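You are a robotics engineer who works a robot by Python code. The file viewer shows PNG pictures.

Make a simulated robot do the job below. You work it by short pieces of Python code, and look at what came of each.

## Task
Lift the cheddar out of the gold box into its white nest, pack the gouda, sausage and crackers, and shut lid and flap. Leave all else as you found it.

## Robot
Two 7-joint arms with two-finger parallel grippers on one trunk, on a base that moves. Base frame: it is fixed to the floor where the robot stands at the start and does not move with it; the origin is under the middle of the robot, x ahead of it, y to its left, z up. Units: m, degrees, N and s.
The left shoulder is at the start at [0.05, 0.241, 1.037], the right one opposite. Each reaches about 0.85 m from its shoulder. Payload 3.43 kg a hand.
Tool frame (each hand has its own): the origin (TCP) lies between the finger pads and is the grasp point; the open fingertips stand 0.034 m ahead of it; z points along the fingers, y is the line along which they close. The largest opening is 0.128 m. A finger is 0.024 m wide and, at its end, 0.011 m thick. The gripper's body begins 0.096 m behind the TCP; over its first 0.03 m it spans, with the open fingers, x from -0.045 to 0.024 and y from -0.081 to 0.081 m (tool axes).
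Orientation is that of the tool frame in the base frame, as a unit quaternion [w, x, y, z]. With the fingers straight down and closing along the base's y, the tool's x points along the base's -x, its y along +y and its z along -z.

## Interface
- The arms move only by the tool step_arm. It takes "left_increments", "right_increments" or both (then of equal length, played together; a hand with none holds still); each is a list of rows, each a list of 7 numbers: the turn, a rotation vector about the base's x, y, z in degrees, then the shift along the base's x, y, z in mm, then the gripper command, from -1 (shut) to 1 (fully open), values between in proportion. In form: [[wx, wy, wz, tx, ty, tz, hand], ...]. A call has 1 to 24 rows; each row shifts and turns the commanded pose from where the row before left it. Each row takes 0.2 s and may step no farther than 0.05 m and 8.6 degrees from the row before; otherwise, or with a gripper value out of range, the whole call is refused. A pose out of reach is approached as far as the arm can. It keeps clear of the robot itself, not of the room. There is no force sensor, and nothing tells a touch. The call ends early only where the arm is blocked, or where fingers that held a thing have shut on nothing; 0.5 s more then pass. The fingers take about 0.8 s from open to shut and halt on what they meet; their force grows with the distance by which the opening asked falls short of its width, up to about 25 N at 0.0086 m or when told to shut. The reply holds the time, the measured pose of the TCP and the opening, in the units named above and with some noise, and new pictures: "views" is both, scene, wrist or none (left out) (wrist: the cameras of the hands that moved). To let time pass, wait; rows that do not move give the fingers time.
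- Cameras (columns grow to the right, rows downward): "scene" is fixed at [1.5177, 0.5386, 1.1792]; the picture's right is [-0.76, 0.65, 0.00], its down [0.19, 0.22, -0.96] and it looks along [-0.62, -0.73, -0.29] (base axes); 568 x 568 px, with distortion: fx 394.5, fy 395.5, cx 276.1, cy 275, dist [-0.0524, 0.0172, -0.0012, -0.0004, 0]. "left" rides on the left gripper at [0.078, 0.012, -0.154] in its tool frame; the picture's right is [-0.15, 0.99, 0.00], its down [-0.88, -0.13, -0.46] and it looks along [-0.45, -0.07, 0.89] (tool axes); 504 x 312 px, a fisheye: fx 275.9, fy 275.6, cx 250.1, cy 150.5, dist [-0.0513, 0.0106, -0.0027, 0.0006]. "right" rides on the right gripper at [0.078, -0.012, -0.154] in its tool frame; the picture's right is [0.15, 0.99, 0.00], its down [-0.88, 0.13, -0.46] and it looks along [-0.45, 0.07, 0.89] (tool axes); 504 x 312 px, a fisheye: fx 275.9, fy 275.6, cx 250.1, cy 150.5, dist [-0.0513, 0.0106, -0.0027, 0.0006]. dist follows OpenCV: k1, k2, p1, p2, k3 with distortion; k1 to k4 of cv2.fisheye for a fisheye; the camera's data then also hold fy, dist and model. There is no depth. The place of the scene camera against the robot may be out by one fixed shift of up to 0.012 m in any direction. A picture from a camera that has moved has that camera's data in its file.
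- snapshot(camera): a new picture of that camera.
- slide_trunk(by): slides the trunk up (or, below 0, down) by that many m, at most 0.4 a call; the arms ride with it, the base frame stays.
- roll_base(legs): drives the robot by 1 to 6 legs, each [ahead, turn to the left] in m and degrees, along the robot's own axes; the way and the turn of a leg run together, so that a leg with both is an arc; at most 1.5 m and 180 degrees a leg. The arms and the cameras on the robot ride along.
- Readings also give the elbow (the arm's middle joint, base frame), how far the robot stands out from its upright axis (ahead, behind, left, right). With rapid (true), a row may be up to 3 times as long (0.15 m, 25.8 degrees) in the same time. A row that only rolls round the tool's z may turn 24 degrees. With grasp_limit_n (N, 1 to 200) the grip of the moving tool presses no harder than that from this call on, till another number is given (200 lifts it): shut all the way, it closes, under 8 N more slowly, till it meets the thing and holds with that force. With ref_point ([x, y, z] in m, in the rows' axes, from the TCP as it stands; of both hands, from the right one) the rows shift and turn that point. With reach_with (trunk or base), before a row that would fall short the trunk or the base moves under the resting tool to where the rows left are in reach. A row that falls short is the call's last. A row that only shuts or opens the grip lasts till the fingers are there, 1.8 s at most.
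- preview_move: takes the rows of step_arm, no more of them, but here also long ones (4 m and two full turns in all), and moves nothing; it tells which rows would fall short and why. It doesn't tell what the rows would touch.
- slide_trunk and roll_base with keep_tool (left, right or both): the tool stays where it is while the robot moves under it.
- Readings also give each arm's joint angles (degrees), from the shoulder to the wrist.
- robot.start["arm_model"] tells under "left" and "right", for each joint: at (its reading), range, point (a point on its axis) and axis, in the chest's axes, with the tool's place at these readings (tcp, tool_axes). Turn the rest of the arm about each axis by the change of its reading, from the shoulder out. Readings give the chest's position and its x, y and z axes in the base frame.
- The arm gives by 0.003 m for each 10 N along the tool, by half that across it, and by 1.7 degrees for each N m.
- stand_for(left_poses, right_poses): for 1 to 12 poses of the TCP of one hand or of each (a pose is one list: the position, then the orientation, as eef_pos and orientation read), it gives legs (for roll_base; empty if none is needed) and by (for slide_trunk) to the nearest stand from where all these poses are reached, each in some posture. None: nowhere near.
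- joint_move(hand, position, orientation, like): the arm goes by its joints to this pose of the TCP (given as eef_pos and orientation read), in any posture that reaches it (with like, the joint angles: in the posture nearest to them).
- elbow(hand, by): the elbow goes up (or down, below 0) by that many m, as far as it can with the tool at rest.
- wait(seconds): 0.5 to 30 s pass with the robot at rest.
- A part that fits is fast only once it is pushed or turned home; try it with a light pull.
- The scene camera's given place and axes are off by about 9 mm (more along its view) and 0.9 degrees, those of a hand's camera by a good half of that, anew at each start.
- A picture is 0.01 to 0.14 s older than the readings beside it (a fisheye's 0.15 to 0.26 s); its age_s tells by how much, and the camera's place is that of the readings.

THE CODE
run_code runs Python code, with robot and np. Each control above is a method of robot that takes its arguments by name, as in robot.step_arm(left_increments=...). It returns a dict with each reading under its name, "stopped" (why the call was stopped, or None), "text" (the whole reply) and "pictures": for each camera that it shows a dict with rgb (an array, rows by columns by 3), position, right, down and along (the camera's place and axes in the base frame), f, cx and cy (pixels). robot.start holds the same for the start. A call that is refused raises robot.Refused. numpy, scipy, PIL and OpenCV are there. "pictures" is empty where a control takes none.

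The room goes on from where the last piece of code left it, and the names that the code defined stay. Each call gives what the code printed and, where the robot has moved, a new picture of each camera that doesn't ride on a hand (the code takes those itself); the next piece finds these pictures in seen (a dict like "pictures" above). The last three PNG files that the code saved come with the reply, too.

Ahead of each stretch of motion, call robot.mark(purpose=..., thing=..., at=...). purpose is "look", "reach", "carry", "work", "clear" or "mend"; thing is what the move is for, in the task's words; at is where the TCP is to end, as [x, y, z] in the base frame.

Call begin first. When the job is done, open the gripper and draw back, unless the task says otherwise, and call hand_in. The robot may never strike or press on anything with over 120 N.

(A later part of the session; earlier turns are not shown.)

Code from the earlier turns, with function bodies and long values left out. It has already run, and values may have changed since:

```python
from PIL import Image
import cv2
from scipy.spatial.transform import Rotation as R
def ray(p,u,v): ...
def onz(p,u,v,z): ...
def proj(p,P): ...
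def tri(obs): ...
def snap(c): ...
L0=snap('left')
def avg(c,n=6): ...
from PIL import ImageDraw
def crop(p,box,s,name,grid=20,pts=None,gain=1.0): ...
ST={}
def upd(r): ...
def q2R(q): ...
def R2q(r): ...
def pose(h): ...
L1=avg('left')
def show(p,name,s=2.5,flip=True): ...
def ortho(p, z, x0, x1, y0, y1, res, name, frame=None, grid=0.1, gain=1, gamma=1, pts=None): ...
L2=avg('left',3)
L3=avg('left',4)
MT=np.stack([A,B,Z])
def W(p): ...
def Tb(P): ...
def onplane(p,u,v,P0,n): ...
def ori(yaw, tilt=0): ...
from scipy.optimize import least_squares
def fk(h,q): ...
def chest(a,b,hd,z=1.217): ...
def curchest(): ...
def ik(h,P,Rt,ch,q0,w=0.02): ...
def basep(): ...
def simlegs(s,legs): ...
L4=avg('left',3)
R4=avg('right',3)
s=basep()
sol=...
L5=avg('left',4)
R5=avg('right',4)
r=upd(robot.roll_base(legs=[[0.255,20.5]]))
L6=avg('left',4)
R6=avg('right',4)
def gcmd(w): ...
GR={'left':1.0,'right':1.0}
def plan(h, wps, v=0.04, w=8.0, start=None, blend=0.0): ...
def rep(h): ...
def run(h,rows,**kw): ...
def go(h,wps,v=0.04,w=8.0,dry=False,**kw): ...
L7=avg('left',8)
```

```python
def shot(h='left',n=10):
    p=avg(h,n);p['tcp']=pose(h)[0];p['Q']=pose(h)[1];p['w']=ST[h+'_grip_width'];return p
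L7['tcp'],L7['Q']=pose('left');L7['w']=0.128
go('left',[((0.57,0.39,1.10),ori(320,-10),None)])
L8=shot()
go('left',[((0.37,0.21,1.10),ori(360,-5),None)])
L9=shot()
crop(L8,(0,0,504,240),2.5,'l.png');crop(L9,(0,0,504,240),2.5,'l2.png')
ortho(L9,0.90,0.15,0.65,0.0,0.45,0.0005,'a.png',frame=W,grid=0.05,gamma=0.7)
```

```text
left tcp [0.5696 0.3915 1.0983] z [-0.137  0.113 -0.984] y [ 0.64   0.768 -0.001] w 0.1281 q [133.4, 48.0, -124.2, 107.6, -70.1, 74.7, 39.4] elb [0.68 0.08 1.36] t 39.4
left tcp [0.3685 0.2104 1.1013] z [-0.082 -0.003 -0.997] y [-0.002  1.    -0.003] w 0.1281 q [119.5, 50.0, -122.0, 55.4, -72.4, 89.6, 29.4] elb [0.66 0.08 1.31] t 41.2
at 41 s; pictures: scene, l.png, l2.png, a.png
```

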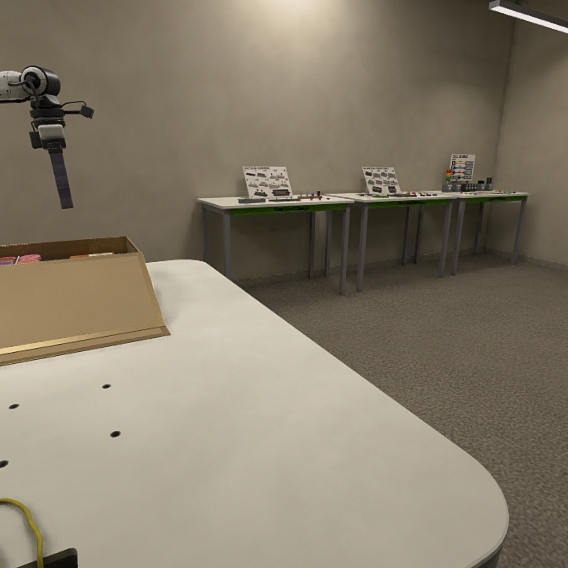

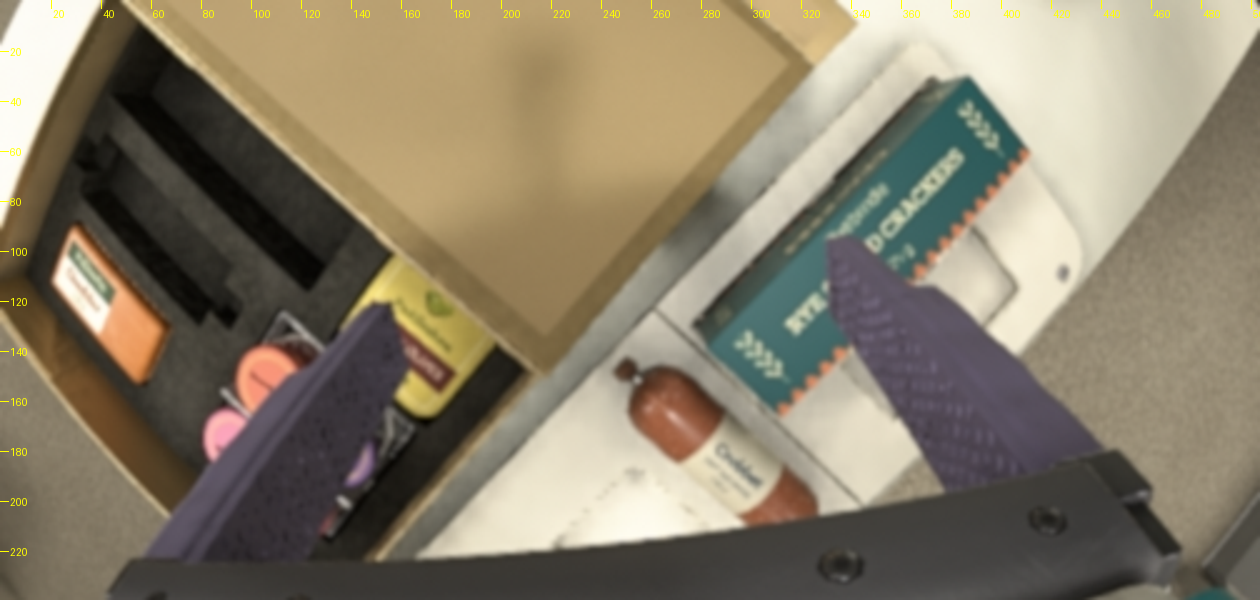

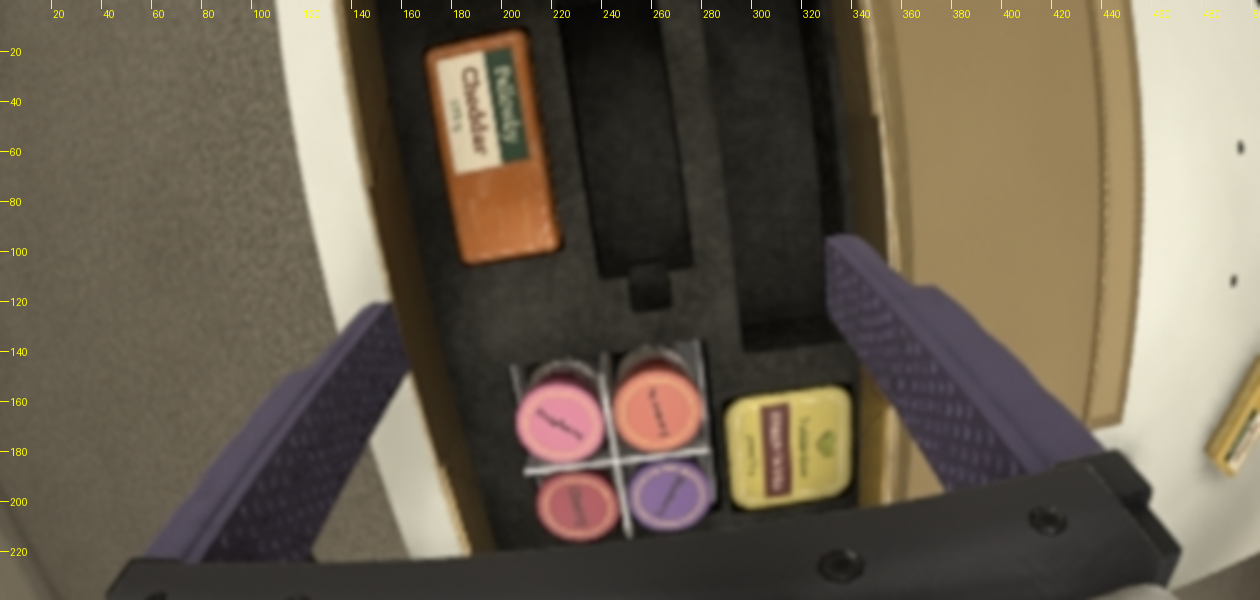

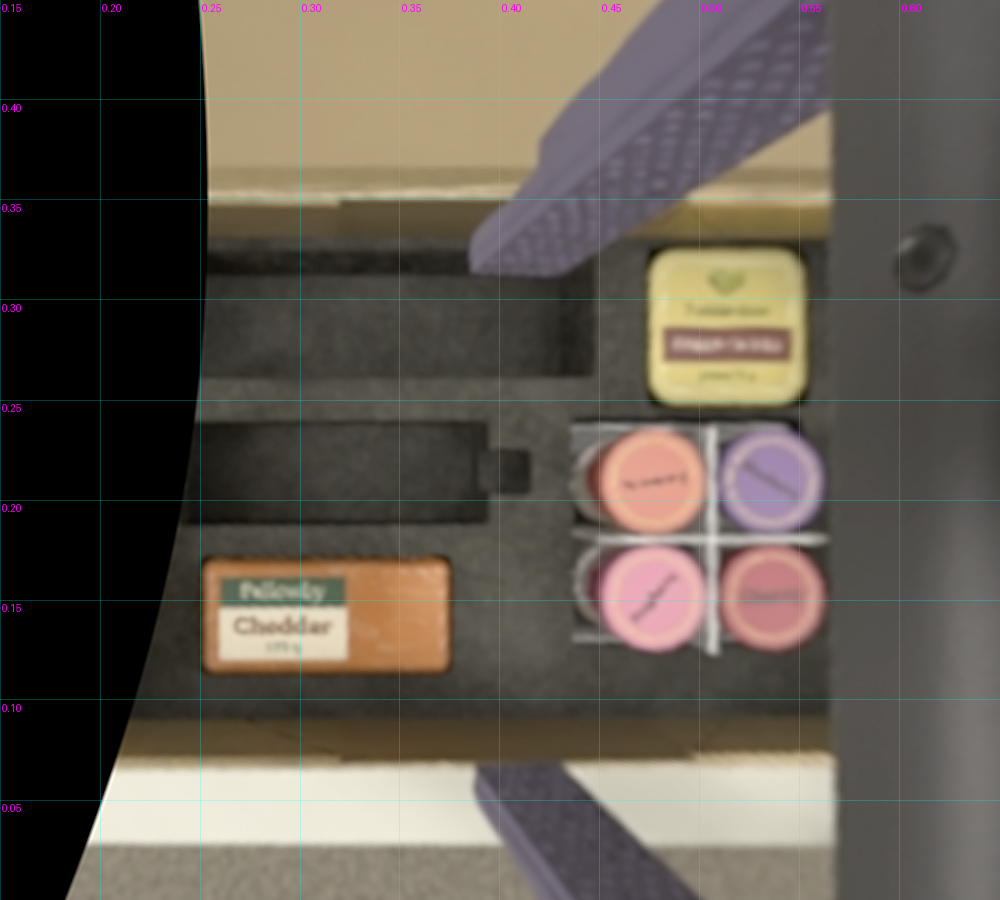

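```python
go('left',[((0.315,0.15,1.03),ori(360,-10),gcmd(0.076))])
L10=shot()
crop(L10,(0,0,504,240),2.5,'l.png',gain=1.3)
ortho(L10,0.90,0.15,0.5,0.05,0.4,0.00035,'a.png',frame=W,grid=0.05,gamma=0.7)
ortho(L8,0.90,0.15,0.5,0.05,0.4,0.00035,'b.png',frame=W,grid=0.05,gamma=0.6)
ps=[snap('left') for i in range(6)]
print(np.array([p['position'] for p in ps]),np.array([p['along'] for p in ps]))
```

```text
left tcp [0.3171 0.1483 1.0298] z [-0.177  0.005 -0.984] y [0.007 1.    0.004] w 0.0763 q [108.8, 52.4, -121.0, 45.0, -73.6, 77.4, 17.6] elb [0.65 0.07 1.27] t 42.3
[[ 1.1617 -0.5379  1.1969]
 [ 1.1617 -0.5379  1.1969]
 [ 1.1617 -0.5379  1.1969]
 [ 1.1617 -0.5379  1.1969]
 [ 1.1617 -0.5379  1.1969]
 [ 1.1617 -0.5379  1.1969]] [[ 0.2668 -0.1263 -0.9554]
 [ 0.2668 -0.1263 -0.9554]
 [ 0.2668 -0.1263 -0.9554]
 [ 0.2668 -0.1263 -0.9554]
 [ 0.2668 -0.1263 -0.9554]
 [ 0.2668 -0.1263 -0.9554]]
at 42 s; pictures: scene, l.png, a.png, b.png
```

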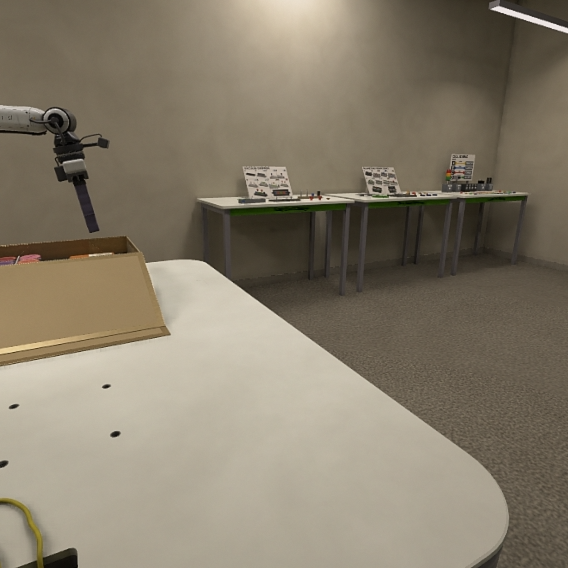

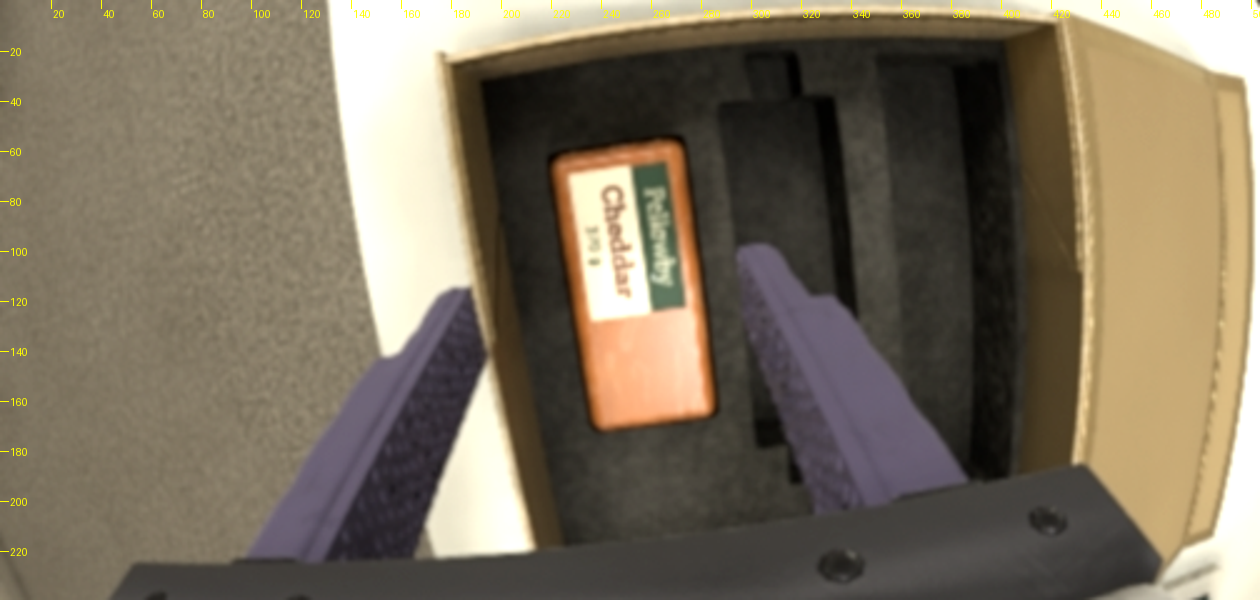

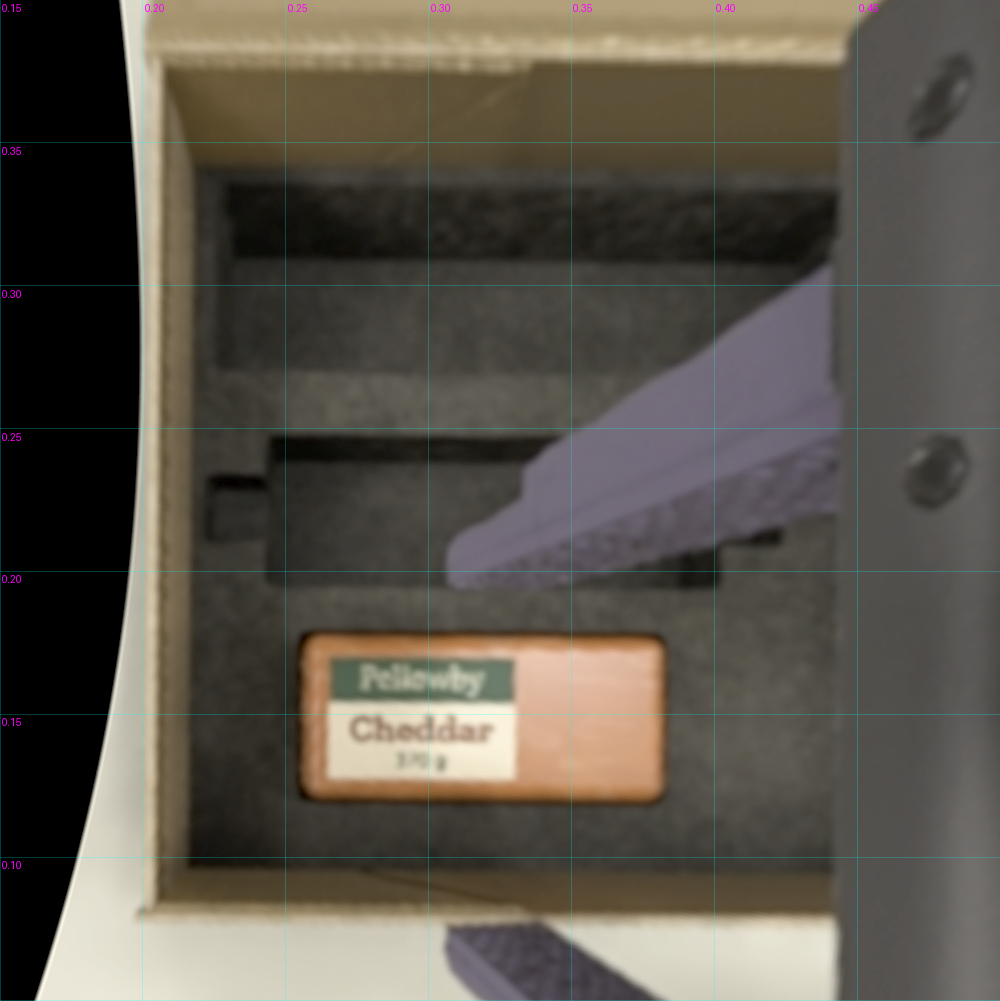

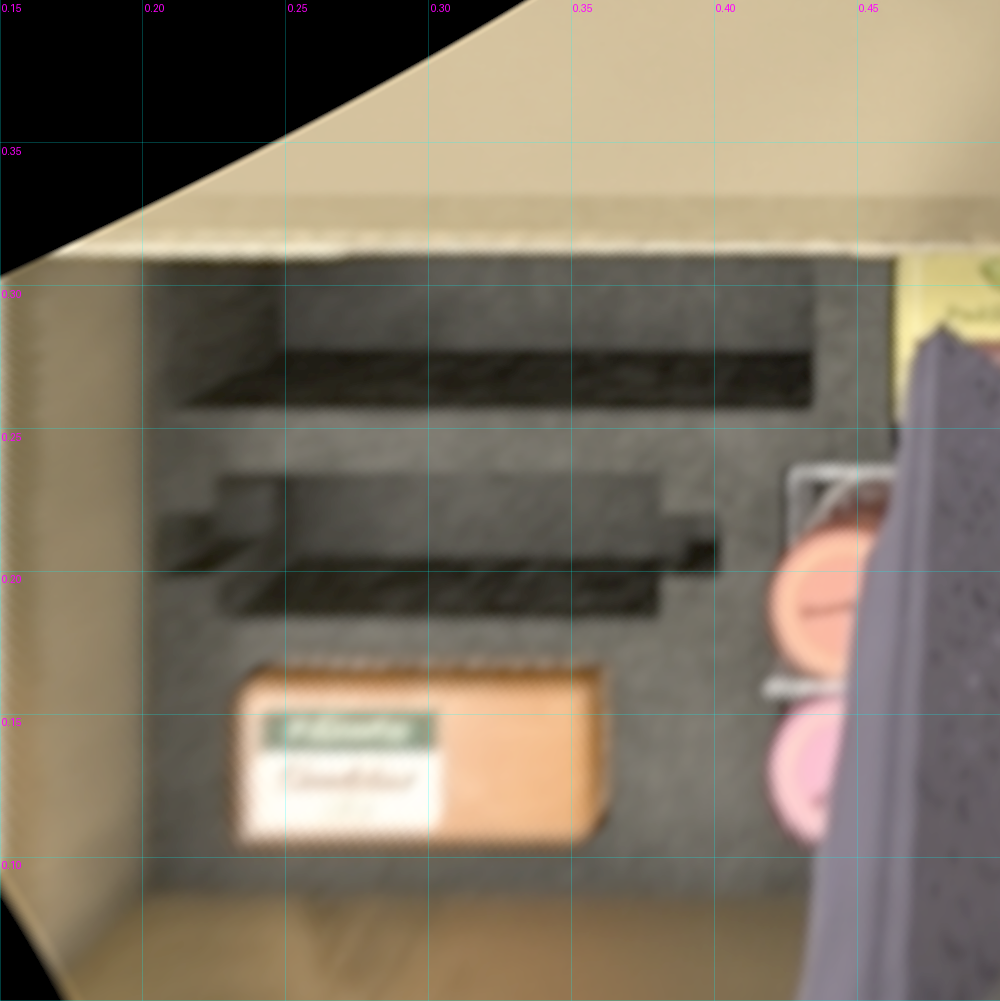

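```python
def tile(ims,cols,name):
    w=max(i.width for i in ims);h=max(i.height for i in ims);rows=(len(ims)+cols-1)//cols
    o=Image.new('RGB',(w*cols,h*rows))
    for k,i in enumerate(ims): o.paste(i,((k%cols)*w,(k//cols)*h))
    o.save(name)
def zoom(p,u,v,r=20,s=10,gamma=1,pts=None,gain=1):
    u=int(u);v=int(v);a=np.clip(255*(p['rgb']/255.*gain)**gamma,0,255).astype(np.uint8)
    im=Image.fromarray(a).crop((u-r,v-r,u+r,v+r)).resize((2*r*s,2*r*s),Image.BICUBIC);d=ImageDraw.Draw(im,'RGBA')
    for k in range(2*r):
        x=(k+.5)*s
        if (u-r+k)%5==0: d.line([(x,0),(x,2*r*s)],fill=(0,255,255,45));d.text((x+1,0),str(u-r+k),fill=(255,0,0))
        if (v-r+k)%5==0: d.line([(0,x),(2*r*s,x)],fill=(0,255,255,45));d.text((0,x+1),str(v-r+k),fill=(255,0,0))
    if pts is not None:
        for a_,b_ in pts:
            x=(a_+.5-u+r)*s;y=(b_+.5-v+r)*s;d.ellipse([x-2,y-2,x+2,y+2],outline=(255,0,0))
    return im
def tips(p,hw=0.009): return proj(p,[p['tcp']+p['Q'].apply([sx*hw,sy*p['w']/2,0.034]) for sy in(-1,1) for sx in (1,-1)])
print(tips(L7),tips(L10))
tile([zoom(L7,155,135,24,pts=tips(L7)),zoom(L9,337,108,24,pts=tips(L9),gamma=.7),zoom(L10,187,128,24,pts=tips(L10),gamma=.7),zoom(L10,300,110,24,pts=tips(L10),gamma=.7)],2,'a.png')
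tile([zoom(L7,185,60,20,8),zoom(L8,333,20,20,8),zoom(L9,440,168,20,8),zoom(L10,478,213,20,8),zoom(L7,32,113,20,8),zoom(L10,484,30,20,8),zoom(L6,279,20,20,8),zoom(L7,330,27,20,8),zoom(L8,425,108,20,8),zoom(L7,53,20,20,8),zoom(L9,484,111,20,8),zoom(L9,484,58,20,8)],4,'b.png')
for p in (L7,L8,L9,L10): print(p['Q'].inv().apply(p['position']-p['tcp']),p['Q'].inv().apply(p['along']),p['Q'].inv().apply(p['right']))
```

```text
[[165.5383 131.621 ]
 [171.5118 152.3179]
 [334.3261 108.5876]
 [334.9188 130.7647]] [[198.5029 123.3293]
 [203.5968 144.6445]
 [300.3565 109.192 ]
 [302.1433 131.4296]]
[ 0.0781  0.0113 -0.153 ] [-0.4499 -0.0653  0.8907] [-0.1445  0.9894 -0.0004]
[ 0.0767  0.0125 -0.1535] [-0.449  -0.0647  0.8912] [-0.1453  0.9893 -0.0014]
[ 0.0757  0.01   -0.1552] [-0.4491 -0.0653  0.8911] [-0.1441  0.9896 -0.0001]
[ 0.0773  0.0111 -0.1558] [-0.4527 -0.0673  0.8891] [-0.1467  0.9892  0.0002]
at 42 s; pictures: a.png, b.png
```

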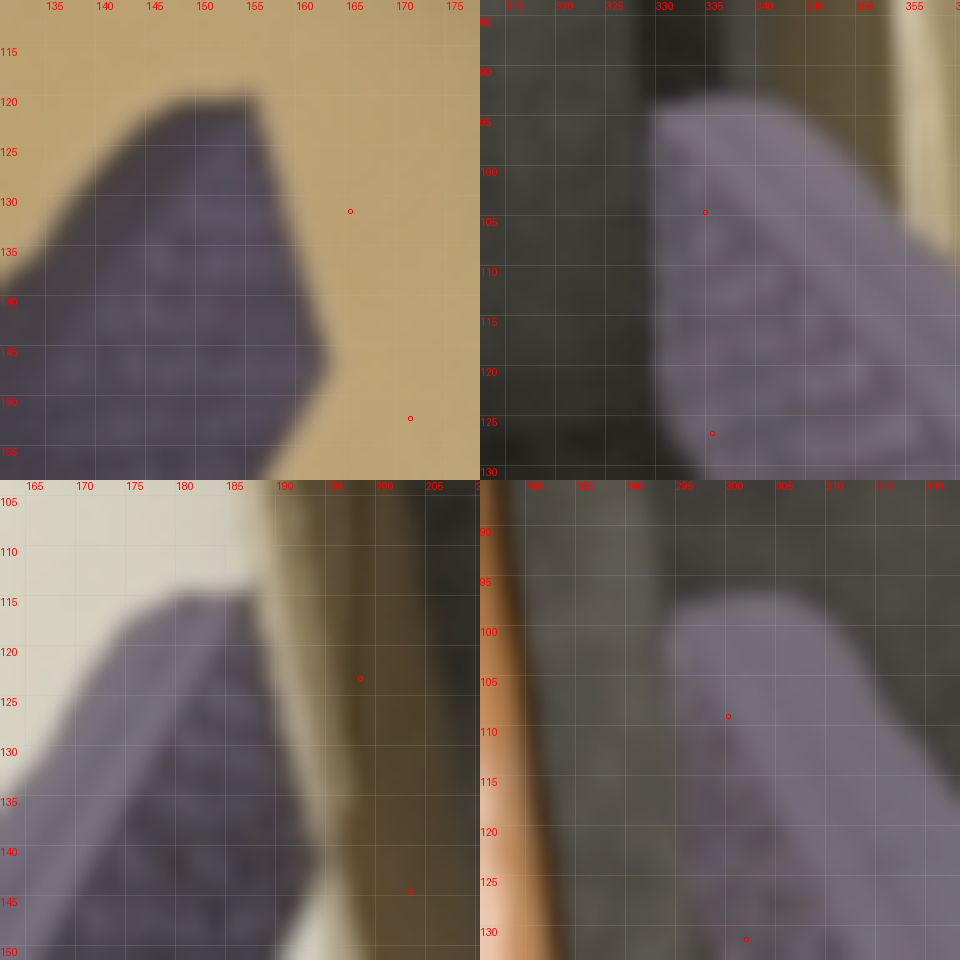

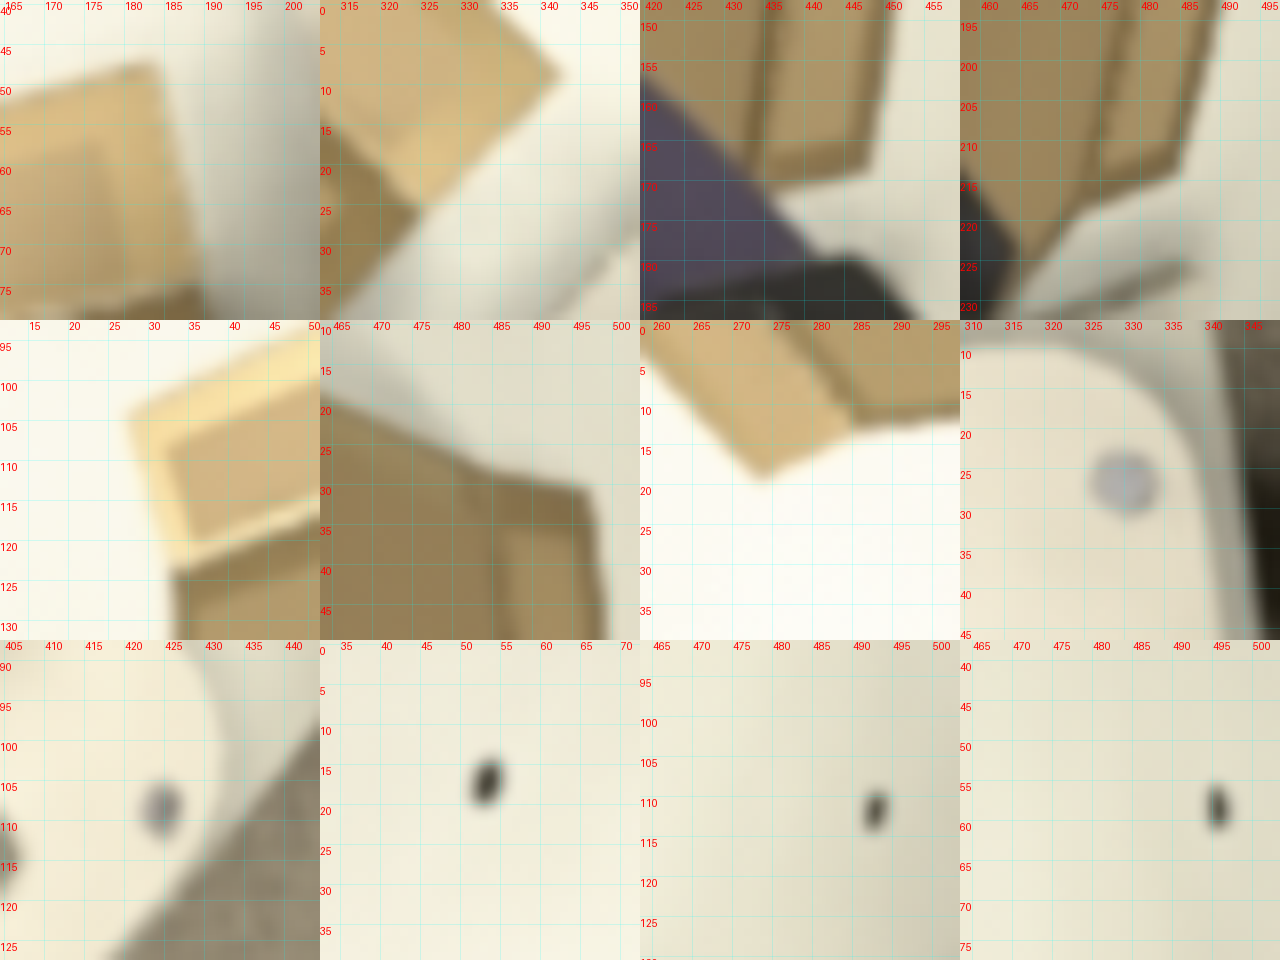

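```python
def camR(p): return R.from_matrix(np.stack([p['right'],p['down'],p['along']],1))
rd=[(L0,[0.4159,0.1435,1.0465],[0,0,1,0]),(L1,[0.4897,0.1443,1.3764],[0.357,0.0,0.934,0.002]),(L2,[0.3255,-0.5004,1.3768],[0.282,0.581,0.73,-0.223]),(L3,[1.1358,-1.0463,1.3756],[0.353,-0.159,0.92,0.061]),(L4,[2.2045,-0.6076,1.3764],[0.283,-0.571,0.739,0.219]),(L6,[1.5504,-0.2926,1.377],[-0.126,0.873,-0.328,-0.337])]+[(p,p['tcp'],R2q(p['Q'])) for p in (L7,L8,L9,L10)]
mo=np.array([q2R(q).inv().apply(p['position']-np.array(t)) for p,t,q in rd]);print(mo.mean(0),mo.std(0))
MR=R.concatenate([q2R(q).inv()*camR(p) for p,t,q in rd]).mean();print(MR.as_matrix().T)
MP=np.array([0.0777,0.0118,-0.1541])
def toolfrom(p):
    Q=camR(p)*MR.inv();return p['position']-Q.apply(MP),Q
tg=[(0.66,0.52,1.09),(0.57,0.39,1.10),(0.37,0.21,1.10),(0.315,0.15,1.03)];prev=[(L6,np.array([1.5504,-0.2926,1.377]))]+[(p,p['tcp']) for p in (L7,L8,L9)]
for p,t,(pp,m) in zip((L7,L8,L9,L10),tg,prev):
    P,Q=toolfrom(p);print(Tb(P),Tb(p['tcp']),'pred',Tb(toolfrom(pp)[0]+W(t)-m),(MT@Q.as_matrix())[:,2])
def patch(p,c,size,res=0.0005):
    n=int(size/res/2);g=np.arange(-n,n+1)*res;X,Y=np.meshgrid(g,g)
    uv=proj(p,W(np.stack([X.ravel()+c[0],Y.ravel()+c[1],np.full(X.size,c[2])],1))).astype(np.float32)
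    return cv2.remap(p['rgb'].astype(np.float32),uv[:,0].reshape(X.shape),uv[:,1].reshape(X.shape),cv2.INTER_CUBIC)
def match(c,views,size=0.03,srch=0.012,res=0.0005):
    t=patch(views[0],c,size,res);out=[tuple(proj(views[0],W(c))[0])];sc=[]
    for p in views[1:]:
        s=patch(p,c,size+2*srch,res);m=cv2.matchTemplate(s,t,cv2.TM_CCOEFF_NORMED)
        j,i=np.unravel_index(m.argmax(),m.shape);sc.append(round(float(m.max()),2))
        f=lambda a,b,c_:0.5*(a-c_)/(a-2*b+c_)
        di=f(m[j,i-1],m[j,i],m[j,i+1]) if 0<i<m.shape[1]-1 else 0;dj=f(m[j-1,i],m[j,i],m[j+1,i]) if 0<j<m.shape[0]-1 else 0
        out.append(tuple(proj(p,W([c[0]+(i+di-(m.shape[1]-1)/2)*res,c[1]+(j+dj-(m.shape[0]-1)/2)*res,c[2]]))[0]))
    return out,sc
V={'6':L6,'7':L7,'8':L8,'9':L9,'10':L10}
FE={}
for nm,c,vs,sz in [('lab1',(0.275,0.15,0.915),['10','9','8'],0.03),('lab2',(0.32,0.152,0.915),['10','9','8'],0.036),('chev1',(0.655,0.585,0.925),['7','8'],0.035),('chev2',(0.655,0.425,0.925),['7','8'],0.035),('txt',(0.655,0.555,0.925),['7','8'],0.025),('oliv',(0.51,0.305,0.905),['9','8'],0.025)]:
    o,sc=match(c,[V[v] for v in vs],sz);FE[nm]=dict(zip(vs,o));print(nm,sc)
def o10(p,x,y): return tuple(proj(p,W([0.15+x*0.00035,0.4-y*0.00035,0.9]))[0])
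def o9(p,x,y): return tuple(proj(p,W([0.15+x*0.0005,0.45-y*0.0005,0.9]))[0])
FE['sp_rb']={'10':o10(L10,720,587),'8':o10(L8,659,615),'9':o9(L9,487,522)}
FE['sn_rb']={'10':o10(L10,781,543),'8':o10(L8,720,574),'9':o9(L9,530,493)}
FE['sp_lt']={'10':o10(L10,270,437),'8':o10(L8,218,476)}
FE['sp_rt']={'8':o10(L8,660,473),'9':o9(L9,487,422)}
FE['cp_rb']={'8':o10(L8,813,408),'9':o9(L9,594,377)}
FE['flapN']={'7':(184,47),'8':(342.8,8.7),'9':(448.2,169),'10':(485,214.2)}
FE['creaseN']={'7':(189.3,75),'8':(325.3,26.3),'10':(472.7,219)}
FE['flapF']={'7':(27,103.8),'10':(496.4,30.7),'6':(273.6,19.6)}
FE['creaseF']={'7':(32.8,123.6),'10':(483.6,28),'6':(285,13.2)}
FE['screw']={'7':(330.1,27),'8':(424.8,108.8)}
def blob(p,u,v,r=5):
    u=int(round(u));v=int(round(v));g=p['rgb'][v-r:v+r+1,u-r:u+r+1].astype(float).mean(2);w=np.clip(np.median(g)-g-8,0,None);Y,X=np.mgrid[-r:r+1,-r:r+1]
    return (u+(w*X).sum()/w.sum(),v+(w*Y).sum()/w.sum())
FE['hole1']={'7':blob(L7,53,17),'9':blob(L9,493,112)}
FE['hole2']={'6':blob(L6,207,17),'9':blob(L9,496,58)}
TIPS=[(0.1281,-1,1,156,119.5),(0.1281,-1,-1,163.7,147.3),(0.1281,1,1,329.6,93.8),(0.1281,1,-1,330.3,123.5),(0.0763,-1,1,187.6,114),(0.0763,-1,-1,194.5,142),(0.0763,1,1,294.2,97.6)]
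def BA(verbose=True):
    vs=list(V);fs=list(FE)
    X0=np.array([tri([(V[v],*o) for v,o in FE[f].items()])[0] for f in fs]);TP={v:toolfrom(V[v]) for v in vs}
    def mk(p,P,Q,x):
        C=(Q*R.from_rotvec(x[3:6])*MR).as_matrix();q={k:p[k] for k in('f','fy','cx','cy','dist','model')};q.update(position=P+Q.apply(MP+x[:3]),right=C[:,0],down=C[:,1],along=C[:,2]);return q
    def res(x,det=False):
        e=[];dv=x[8:8+6*len(vs)].reshape(-1,6);X=X0+x[8+6*len(vs):].reshape(-1,3);D={}
        for i,v in enumerate(vs):
            q=mk(V[v],TP[v][0]+dv[i,:3],R.from_rotvec(dv[i,3:])*TP[v][1],x)
            idx=[k for k,f in enumerate(fs) if v in FE[f]]
            if not idx: continue
            d=proj(q,X[idx])-np.array([FE[fs[k]][v] for k in idx]);e.append(d.ravel()/0.4)
            for k,dd in zip(idx,d): D.setdefault(fs[k],{})[v]=dd.round(1).tolist()
        q=mk(L7,np.zeros(3),R.identity(),x)
        dt=proj(q,[[sx*(0.012+x[6]),sy*w/2,0.034+x[7]] for w,sy,sx,u,v in TIPS])-np.array([t[3:] for t in TIPS])
        e+=[dt.ravel()/0.6,x[:3]/0.004,x[3:6]/0.008,x[6:8]/[0.002,0.001],dv[:,:3].ravel()/0.0007,dv[:,3:].ravel()/0.0015]
        if det: return X,D,dt,dv
        return np.concatenate(e)
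    s=least_squares(res,np.zeros(8+6*len(vs)+X0.size),x_scale=0.001,loss='soft_l1',f_scale=1.5)
    X,D,dt,dv=res(s.x,True);cov=np.linalg.inv(s.jac.T@s.jac)
    print('mount',s.x[:8],'sd',np.sqrt(np.diag(cov))[:8],'cost',s.cost)
    if verbose:
        for f,x in zip(fs,X): print(f,Tb(x),D[f])
        print(dt.round(1).tolist());print(dv*1000)
    return s.x[:6],dict(zip(vs,dv)),dict(zip(fs,Tb(X)))
MX,DV,XS=BA()
```

```text
[ 0.0776  0.0115 -0.1546] [0.0008 0.0009 0.0009]
[[-0.1465  0.9892  0.0001]
 [-0.8805 -0.1303 -0.4558]
 [-0.4508 -0.0669  0.8901]]
[0.6602 0.5206 1.09  ] [0.6605 0.52   1.0911] pred [0.6614 0.5206 1.0895] [ 0.0013  0.0879 -0.9961]
[0.5706 0.3919 1.0974] [0.5696 0.3915 1.0983] pred [0.5697 0.3907 1.0989] [-0.137   0.1159 -0.9838]
[0.3703 0.2089 1.1021] [0.3685 0.2104 1.1013] pred [0.3711 0.2105 1.0991] [-0.0842 -0.0024 -0.9964]
[0.3181 0.1474 1.0315] [0.3171 0.1483 1.0298] pred [0.3168 0.1485 1.0308] [-0.1747  0.005  -0.9846]
lab1 [0.99, 0.91]
lab2 [0.91, 0.87]
chev1 [0.95]
chev2 [0.91]
txt [0.96]
oliv [0.9]
mount [-0.0093  0.0045  0.0031  0.0014  0.0017  0.0038 -0.0004 -0.0004] sd [0.0006 0.0005 0.0011 0.0019 0.0024 0.002  0.0002 0.001 ] cost 144.35356889653127
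lab1 [0.2815 0.1537 0.9246] {'8': [-0.1, -0.1], '9': [0.2, -0.1], '10': [-0.2, 0.1]}
lab2 [0.324  0.1556 0.9237] {'8': [-0.1, -0.4], '9': [0.1, 0.1], '10': [-0.2, 0.1]}
chev1 [0.6601 0.5761 0.9158] {'7': [0.1, 0.1], '8': [0.0, -0.1]}
chev2 [0.6553 0.4101 0.909 ] {'7': [0.0, 0.0], '8': [-0.0, -0.1]}
txt [0.6593 0.5454 0.9144] {'7': [0.1, 0.1], '8': [-0.0, -0.2]}
oliv [0.5122 0.3062 0.9147] {'8': [-0.0, -0.2], '9': [-0.2, 0.2]}
sp_rb [0.3981 0.1957 0.9158] {'8': [0.0, 0.5], '9': [-0.1, 0.2], '10': [0.3, -0.4]}
sn_rb [0.4182 0.2096 0.9158] {'8': [-0.0, 0.3], '9': [0.1, -0.1], '10': [0.0, -0.1]}
sp_lt [0.253  0.2434 0.9174] {'8': [0.0, 0.1], '10': [0.0, -0.0]}
sp_rt [0.3981 0.2432 0.9156] {'8': [0.0, 0.1], '9': [0.0, -0.1]}
cp_rb [0.4488 0.2645 0.9153] {'8': [0.0, 0.2], '9': [0.1, -0.1]}
flapN [0.5783 0.5931 0.8521] {'7': [-0.2, -0.0], '8': [0.1, 0.4], '9': [-0.2, 0.4], '10': [0.3, -0.8]}
creaseN [0.5779 0.5502 0.8532] {'7': [-0.2, 0.0], '8': [0.2, 0.2], '10': [0.0, -0.2]}
flapF [0.2235 0.5923 0.8539] {'6': [-0.0, -0.4], '7': [-0.7, -0.1], '10': [-0.2, 0.1]}
creaseF [0.2233 0.5508 0.8543] {'6': [1.2, -0.3], '7': [-1.3, -0.5], '10': [-0.2, 0.3]}
screw [0.7895 0.5871 0.8609] {'7': [0.4, 0.2], '8': [-0.0, -0.9]}
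hole1 [0.4318 0.6866 0.9516] {'7': [0.5, 0.2], '9': [23.3, -0.2]}
hole2 [0.3479 0.7286 0.8512] {'6': [-0.0, 0.3], '9': [-0.3, 0.1]}
[[-0.5, 0.0], [-0.1, -0.4], [-0.6, 0.2], [0.1, 0.2], [0.1, -0.3], [0.4, 0.2], [-0.6, 0.4]]
[[ -0.2012  -0.6483  -0.0836  -1.5659   0.206    1.4299]
 [  0.1931  -0.434    0.7078   0.0426   1.0742 -23.0591]
 [  0.2074   0.1338   0.0756  -0.3075   0.226    1.5741]
 [  0.7983   1.0388   0.3109   1.2536  -1.4348  -0.768 ]
 [ -1.3603   0.0817  -1.5955  -1.2159   1.0939   4.7135]]
at 42 s; pictures: none, as the robot has not moved
```

```python
FE['hole2']['7']=FE['hole1']['7'];del FE['hole1']
L6['tcp']=np.array([1.5504,-0.2926,1.377]);L6['Q']=q2R([-0.126,0.873,-0.328,-0.337])
def toolfrom(p):
    if 'estP' in p: return p['estP'],p['estQ']
    Q=camR(p)*MR.inv();P=p['position']-Q.apply(MP)
    if 'tcp' in p: P=(P+p['tcp'])/2;Q=R.concatenate([Q,p['Q']]).mean()
    return P,Q
MX,DV,XS=BA()
```

```text
mount [-0.0098  0.0047  0.0032  0.0016  0.0038  0.0052 -0.0005 -0.0003] sd [0.0006 0.0005 0.0011 0.0017 0.0023 0.002  0.0002 0.001 ] cost 51.21971793430851
lab1 [0.2806 0.1543 0.9256] {'8': [-0.1, -0.1], '9': [0.1, -0.1], '10': [-0.1, 0.1]}
lab2 [0.323  0.1561 0.9246] {'8': [-0.1, -0.5], '9': [0.1, 0.1], '10': [-0.2, 0.1]}
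chev1 [0.6601 0.5762 0.9145] {'7': [0.1, 0.1], '8': [0.0, -0.1]}
chev2 [0.6549 0.4095 0.908 ] {'7': [-0.0, -0.0], '8': [0.0, 0.0]}
txt [0.6592 0.5453 0.9131] {'7': [0.1, 0.1], '8': [-0.0, -0.2]}
oliv [0.5112 0.3058 0.9142] {'8': [0.0, -0.2], '9': [-0.2, 0.2]}
sp_rb [0.3969 0.1959 0.9162] {'8': [-0.0, 0.4], '9': [-0.1, 0.2], '10': [0.2, -0.4]}
sn_rb [0.4169 0.2097 0.9161] {'8': [-0.0, 0.2], '9': [0.1, -0.1], '10': [-0.0, 0.0]}
sp_lt [0.2523 0.2436 0.9181] {'8': [0.1, 0.2], '10': [0.1, -0.1]}
sp_rt [0.397  0.2432 0.9159] {'8': [0.0, 0.1], '9': [0.0, -0.1]}
cp_rb [0.4477 0.2642 0.9153] {'8': [0.0, 0.2], '9': [0.1, -0.1]}
flapN [0.5779 0.5933 0.8506] {'7': [-0.1, 0.1], '8': [0.1, 0.4], '9': [0.0, 0.2], '10': [0.3, -0.7]}
creaseN [0.5774 0.5502 0.8518] {'7': [-0.1, 0.0], '8': [0.1, 0.2], '10': [0.0, -0.1]}
flapF [0.223  0.5926 0.8539] {'6': [-0.3, -0.3], '7': [-0.5, 0.1], '10': [-0.2, 0.0]}
creaseF [0.2228 0.5512 0.8542] {'6': [0.9, -0.2], '7': [-1.1, -0.5], '10': [-0.2, 0.3]}
screw [0.7905 0.5872 0.8583] {'7': [0.4, 0.2], '8': [-0.0, -0.8]}
hole2 [0.3478 0.726  0.8528] {'6': [0.4, 0.2], '7': [0.2, -0.1], '9': [0.0, 0.1]}
[[-0.5, 0.1], [-0.1, -0.3], [-0.6, 0.1], [0.2, 0.1], [0.1, -0.3], [0.4, 0.2], [-0.6, 0.3]]
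[[ -0.2954  -0.5805  -0.1098  -1.4725   0.4098   1.3582]
 [  0.2319  -0.2935   1.0895   0.1301   0.9792 -22.1892]
 [  0.225    0.1429  -0.0534  -0.2029  -0.0149   1.3427]
 [  0.8803   0.586    0.1338   0.7811  -1.0188  -0.8716]
 [ -1.3848   0.1386  -1.0055  -1.0782   1.0905   4.6168]]
at 42 s; pictures: none, as the robot has not moved
```

```python
upd(robot.wait(seconds=0.5));rep('left')
L10b=shot()
print(L10b['position']-L10['position'],np.degrees((camR(L10b)*camR(L10).inv()).as_rotvec()))
g0=cv2.cvtColor(L10['rgb'],cv2.COLOR_RGB2GRAY);g1=cv2.cvtColor(L10b['rgb'],cv2.COLOR_RGB2GRAY)
pts=np.array([[176,21],[228,70],[272,122],[245,100],[420,12],[496,31],[485,213],[335,225]],np.float32)
p1,st,_=cv2.calcOpticalFlowPyrLK(g0,g1,pts,None,winSize=(15,15));print((p1-pts).round(2))
```

```text
left tcp [0.317  0.1481 1.0296] z [-0.177  0.003 -0.984] y [0.005 1.    0.002] w 0.0763 q [108.9, 52.4, -121.1, 45.2, -73.7, 77.4, 17.7] elb [0.65 0.07 1.27] t 42.8
[ 0.      0.0001 -0.0002] [-0.0545  0.0524  0.0292]
[[ 0.37  0.82]
 [-0.17  0.36]
 [-0.26  0.13]
 [-0.23  0.23]
 [-0.66  0.55]
 [-0.13  0.62]
 [ 0.18  0.59]
 [-0.04 -0.05]]
at 43 s; pictures: scene
```

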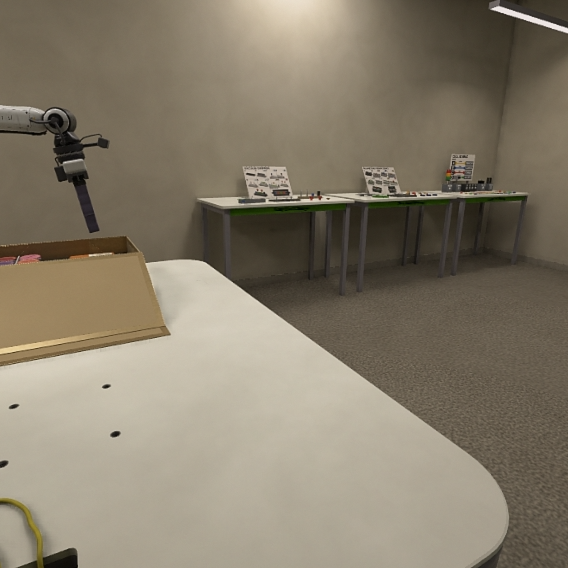

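```python
# carry the points of view 10 over to the settled picture
V['10']=L10b
for f in FE:
    if '10' in FE[f]:
        a=np.array([FE[f]['10']],np.float32);b,_,_=cv2.calcOpticalFlowPyrLK(g0,g1,a,None,winSize=(15,15));FE[f]['10']=tuple(b[0].astype(float))
LAG={'6':3,'7':4,'8':2,'9':2}
import inspect
def BA(verbose=True):
    vs=list(V);fs=list(FE)
    X0=np.array([tri([(V[v],*o) for v,o in FE[f].items()])[0] for f in fs]);TP={v:toolfrom(V[v]) for v in vs}
    sg=np.array([[0.0006*LAG.get(v,1)]*3+[0.0012*LAG.get(v,1)]*2+[0.0015*LAG.get(v,1)**2] for v in vs])
    def mk(p,P,Q,x):
        C=(Q*R.from_rotvec(x[3:6])*MR).as_matrix();q={k:p[k] for k in('f','fy','cx','cy','dist','model')};q.update(position=P+Q.apply(MP+x[:3]),right=C[:,0],down=C[:,1],along=C[:,2]);return q
    def res(x,det=False):
        e=[];dv=x[8:8+6*len(vs)].reshape(-1,6);X=X0+x[8+6*len(vs):].reshape(-1,3);D={}
        for i,v in enumerate(vs):
            q=mk(V[v],TP[v][0]+dv[i,:3],R.from_rotvec(dv[i,3:])*TP[v][1],x)
            idx=[k for k,f in enumerate(fs) if v in FE[f]]
            if not idx: continue
            d=proj(q,X[idx])-np.array([FE[fs[k]][v] for k in idx]);e.append(d.ravel()/0.4)
            for k,dd in zip(idx,d): D.setdefault(fs[k],{})[v]=dd.round(1).tolist()
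        q=mk(L7,np.zeros(3),R.identity(),x)
        dt=proj(q,[[sx*(0.012+x[6]),sy*w/2,0.034+x[7]] for w,sy,sx,u,v in TIPS])-np.array([t[3:] for t in TIPS])
        e+=[dt.ravel()/0.6,x[:3]/0.005,x[3:6]/0.008,x[6:8]/[0.002,0.001],(dv/sg).ravel()]
        for g in SAMEZ:
            z=X[[fs.index(f) for f in g],2];e.append((z-z.mean())/0.0004)
        if det: return X,D,dt,dv
        return np.concatenate(e)
    s=least_squares(res,np.zeros(8+6*len(vs)+X0.size),x_scale=0.001,loss='soft_l1',f_scale=1.5)
    X,D,dt,dv=res(s.x,True);cov=np.linalg.inv(s.jac.T@s.jac)
    print('mount',s.x[:8],'sd',np.sqrt(np.diag(cov))[:8],'cost',s.cost)
    if verbose:
        for f,x in zip(fs,X): print(f,Tb(x),D[f])
        print(dt.round(1).tolist())
        for v,d in zip(vs,dv): print(v,(MT@d[:3]*1000).round(1),(MT@d[3:]*1000).round(1))
    return s.x[:6],dict(zip(vs,dv)),dict(zip(fs,Tb(X)))
SAMEZ=[['lab1','lab2'],['chev1','chev2','txt'],['sp_rb','sn_rb','sp_lt','sp_rt','cp_rb'],['flapN','creaseN','flapF','creaseF']]
MX,DV,XS=BA()
def cal(p,v=None):
    P,Q=toolfrom(p)
    if v is not None: P=P+DV[v][:3];Q=R.from_rotvec(DV[v][3:])*Q
    C=(Q*R.from_rotvec(MX[3:6])*MR).as_matrix();q=dict(p);q.update(position=P+Q.apply(MP+MX[:3]),right=C[:,0],down=C[:,1],along=C[:,2],tcp=P,Q=Q);return q
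c10=cal(L10b,'10')
for u,v in [(294.2,97.6),(308,97),(316,106),(322,117),(333,117),(345,135),(387,192),(345,200)]:
    X=onplane(c10,u,v,c10['tcp']+c10['Q'].apply([0.0115,0,0]),c10['Q'].apply([1,0,0]));t=c10['Q'].inv().apply(X-c10['tcp']);print('finger',round(t[1]-0.038,4),round(0.034-t[2],4))
ortho(c10,0.921,0.21,0.43,0.07,0.26,0.0002,'a.png',frame=W,grid=0.01,gamma=0.7)
```

```text
mount [-0.0093  0.0038  0.0035 -0.0007  0.0011  0.0013 -0.0005 -0.0002] sd [0.0007 0.0007 0.0011 0.0028 0.0029 0.0025 0.0002 0.001 ] cost 18.21470845770767
lab1 [0.282  0.1542 0.9241] {'8': [0.1, -0.2], '9': [-0.0, 0.1], '10': [-0.1, 0.0]}
lab2 [0.3244 0.1562 0.924 ] {'8': [-0.2, -0.5], '9': [-0.1, 0.1], '10': [-0.1, 0.1]}
chev1 [0.6599 0.5738 0.9176] {'7': [0.1, -0.1], '8': [-0.2, 0.0]}
chev2 [0.6533 0.4095 0.9174] {'7': [-0.2, 0.2], '8': [0.2, 0.1]}
txt [0.6587 0.5429 0.9175] {'7': [0.1, -0.0], '8': [-0.1, -0.1]}
oliv [0.5124 0.3058 0.9158] {'8': [-0.0, -0.2], '9': [-0.1, 0.1]}
sp_rb [0.3983 0.1961 0.9163] {'8': [-0.0, 0.4], '9': [-0.1, 0.1], '10': [0.3, -0.3]}
sn_rb [0.4183 0.2099 0.9163] {'8': [-0.0, 0.2], '9': [0.1, -0.3], '10': [-0.0, 0.1]}
sp_lt [0.2536 0.2437 0.9164] {'8': [0.3, -0.0], '10': [-0.1, -0.0]}
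sp_rt [0.3986 0.2434 0.9163] {'8': [-0.0, 0.1], '9': [0.1, -0.0]}
cp_rb [0.4492 0.2644 0.9163] {'8': [-0.1, 0.2], '9': [0.2, -0.1]}
flapN [0.5785 0.591  0.8556] {'7': [-0.2, 0.1], '8': [0.2, 0.1], '9': [0.0, 0.3], '10': [-0.0, -0.3]}
creaseN [0.5778 0.5483 0.8557] {'7': [0.2, -0.1], '8': [-0.1, -0.1], '10': [-0.2, -0.1]}
flapF [0.2243 0.5928 0.8556] {'6': [-0.6, -0.1], '7': [0.0, 0.4], '10': [0.2, -0.1]}
creaseF [0.2243 0.5513 0.8556] {'6': [0.7, -0.1], '7': [-0.2, -0.2], '10': [0.0, 0.1]}
screw [0.7887 0.5832 0.8653] {'7': [0.1, 0.0], '8': [-0.0, -0.1]}
hole2 [0.3499 0.7254 0.8556] {'6': [-0.0, 0.1], '7': [0.1, 0.0], '9': [0.0, -0.0]}
[[-0.5, -0.2], [-0.1, -0.5], [-0.3, 0.3], [0.3, 0.3], [0.3, -0.5], [0.4, 0.1], [-0.3, 0.4]]
6 [ 0.6 -0.3 -0.3] [-0.7 -1.9  3.1]
7 [-0.5 -2.   4.1] [ -2.8   2.3 -35.5]
8 [ 0.4 -0.3 -0.3] [-0.9 -0.7 -2.1]
9 [1.6 0.7 0.6] [ 1.5 -1.6 -5.9]
10 [-0.5  0.1 -0.2] [-0.2  0.7  1.4]
finger 0.0005 -0.0009
finger 0.01 0.0015
finger 0.011 0.0225
finger 0.01 0.0423
finger 0.016 0.0442
finger 0.0152 0.0689
finger 0.0161 0.1165
finger 0.0004 0.1165
at 43 s; pictures: a.png
```

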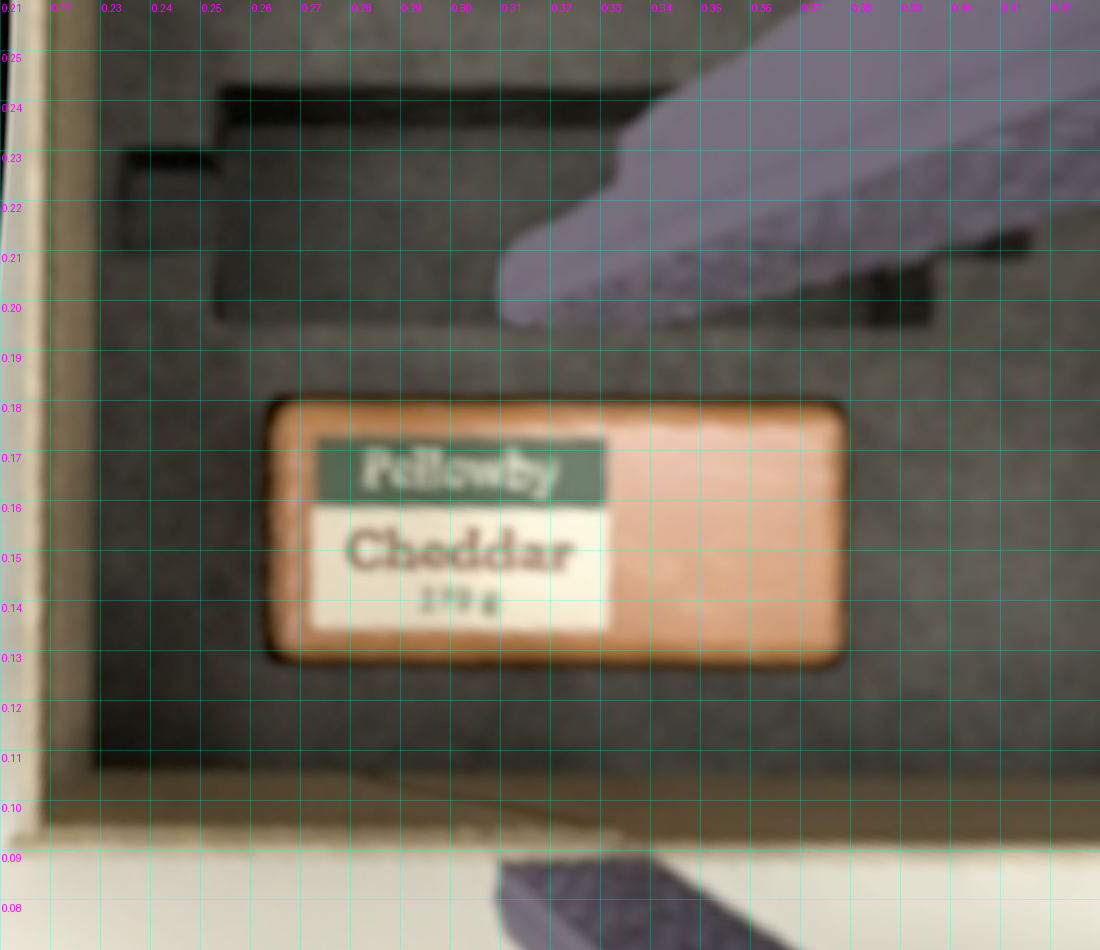

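```python
for t in (-6,-4,-3,-2,0):
    print(t,ik('left',W([0.3225,0.154,0.951]),ori(360,t),curchest(),np.array(ST['left_joint angles']))[:3])
def look(h='left',n=10):
    upd(robot.wait(seconds=0.5));p=shot(h,n);rep(h);return p
robot.mark(purpose='reach',thing='cheddar',at=list(W([0.3225,0.154,0.951])))
go('left',[((0.3225,0.154,1.005),ori(359.6,-5),gcmd(0.062)),((0.3225,0.154,0.972),ori(359.6,-4),None,0.02)])
L11=look();c11=cal(L11)
crop(L11,(100,0,420,240),3.5,'l.png',gain=1.2)
ortho(c11,0.921,0.21,0.43,0.07,0.26,0.0002,'a.png',frame=W,grid=0.01,gamma=0.7)
print(Tb(c11['tcp']))
```

```text
-6 (array([ 87.6061,  50.9766, -92.9752,  38.8954, -88.8975,  80.0357,
        16.6239]), np.float64(7.935039550209544e-07), np.float64(0.0006698126047926314))
-4 (array([ 87.7882,  47.8567, -93.6836,  32.646 , -87.2393,  81.9836,
        13.3597]), np.float64(1.8763269343969211e-06), np.float64(0.001252146185876628))
-3 (array([ 87.7586,  45.9694, -93.8731,  28.8501, -86.5378,  83.0448,
        11.4054]), np.float64(4.357604804944657e-06), np.float64(0.002203246447731077))
-2 (array([ 87.608 ,  43.6831, -93.7979,  24.2338, -86.0523,  84.204 ,
         9.0499]), np.float64(1.2906521039559959e-05), np.float64(0.005206274821772527))
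0 (array([ 86.8397,  36.7074, -90.9616,  10.0904, -87.6602,  86.7363,
         1.901 ]), np.float64(0.0007885577082388624), np.float64(0.267343048421358))
left tcp [0.3232 0.1532 0.9723] z [-0.073  0.002 -0.997] y [0.007 1.    0.002] w 0.0621 q [98.6, 47.3, -118.9, 34.6, -68.8, 78.3, 12.7] elb [0.64 0.11 1.24] t 43.8
left tcp [0.323  0.1531 0.9725] z [-0.073  0.002 -0.997] y [0.007 1.    0.002] w 0.0621 q [98.7, 47.3, -118.9, 34.7, -68.9, 78.2, 12.8] elb [0.64 0.11 1.24] t 44.3
[0.3233 0.1533 0.972 ]
at 44 s; pictures: scene, l.png, a.png
```

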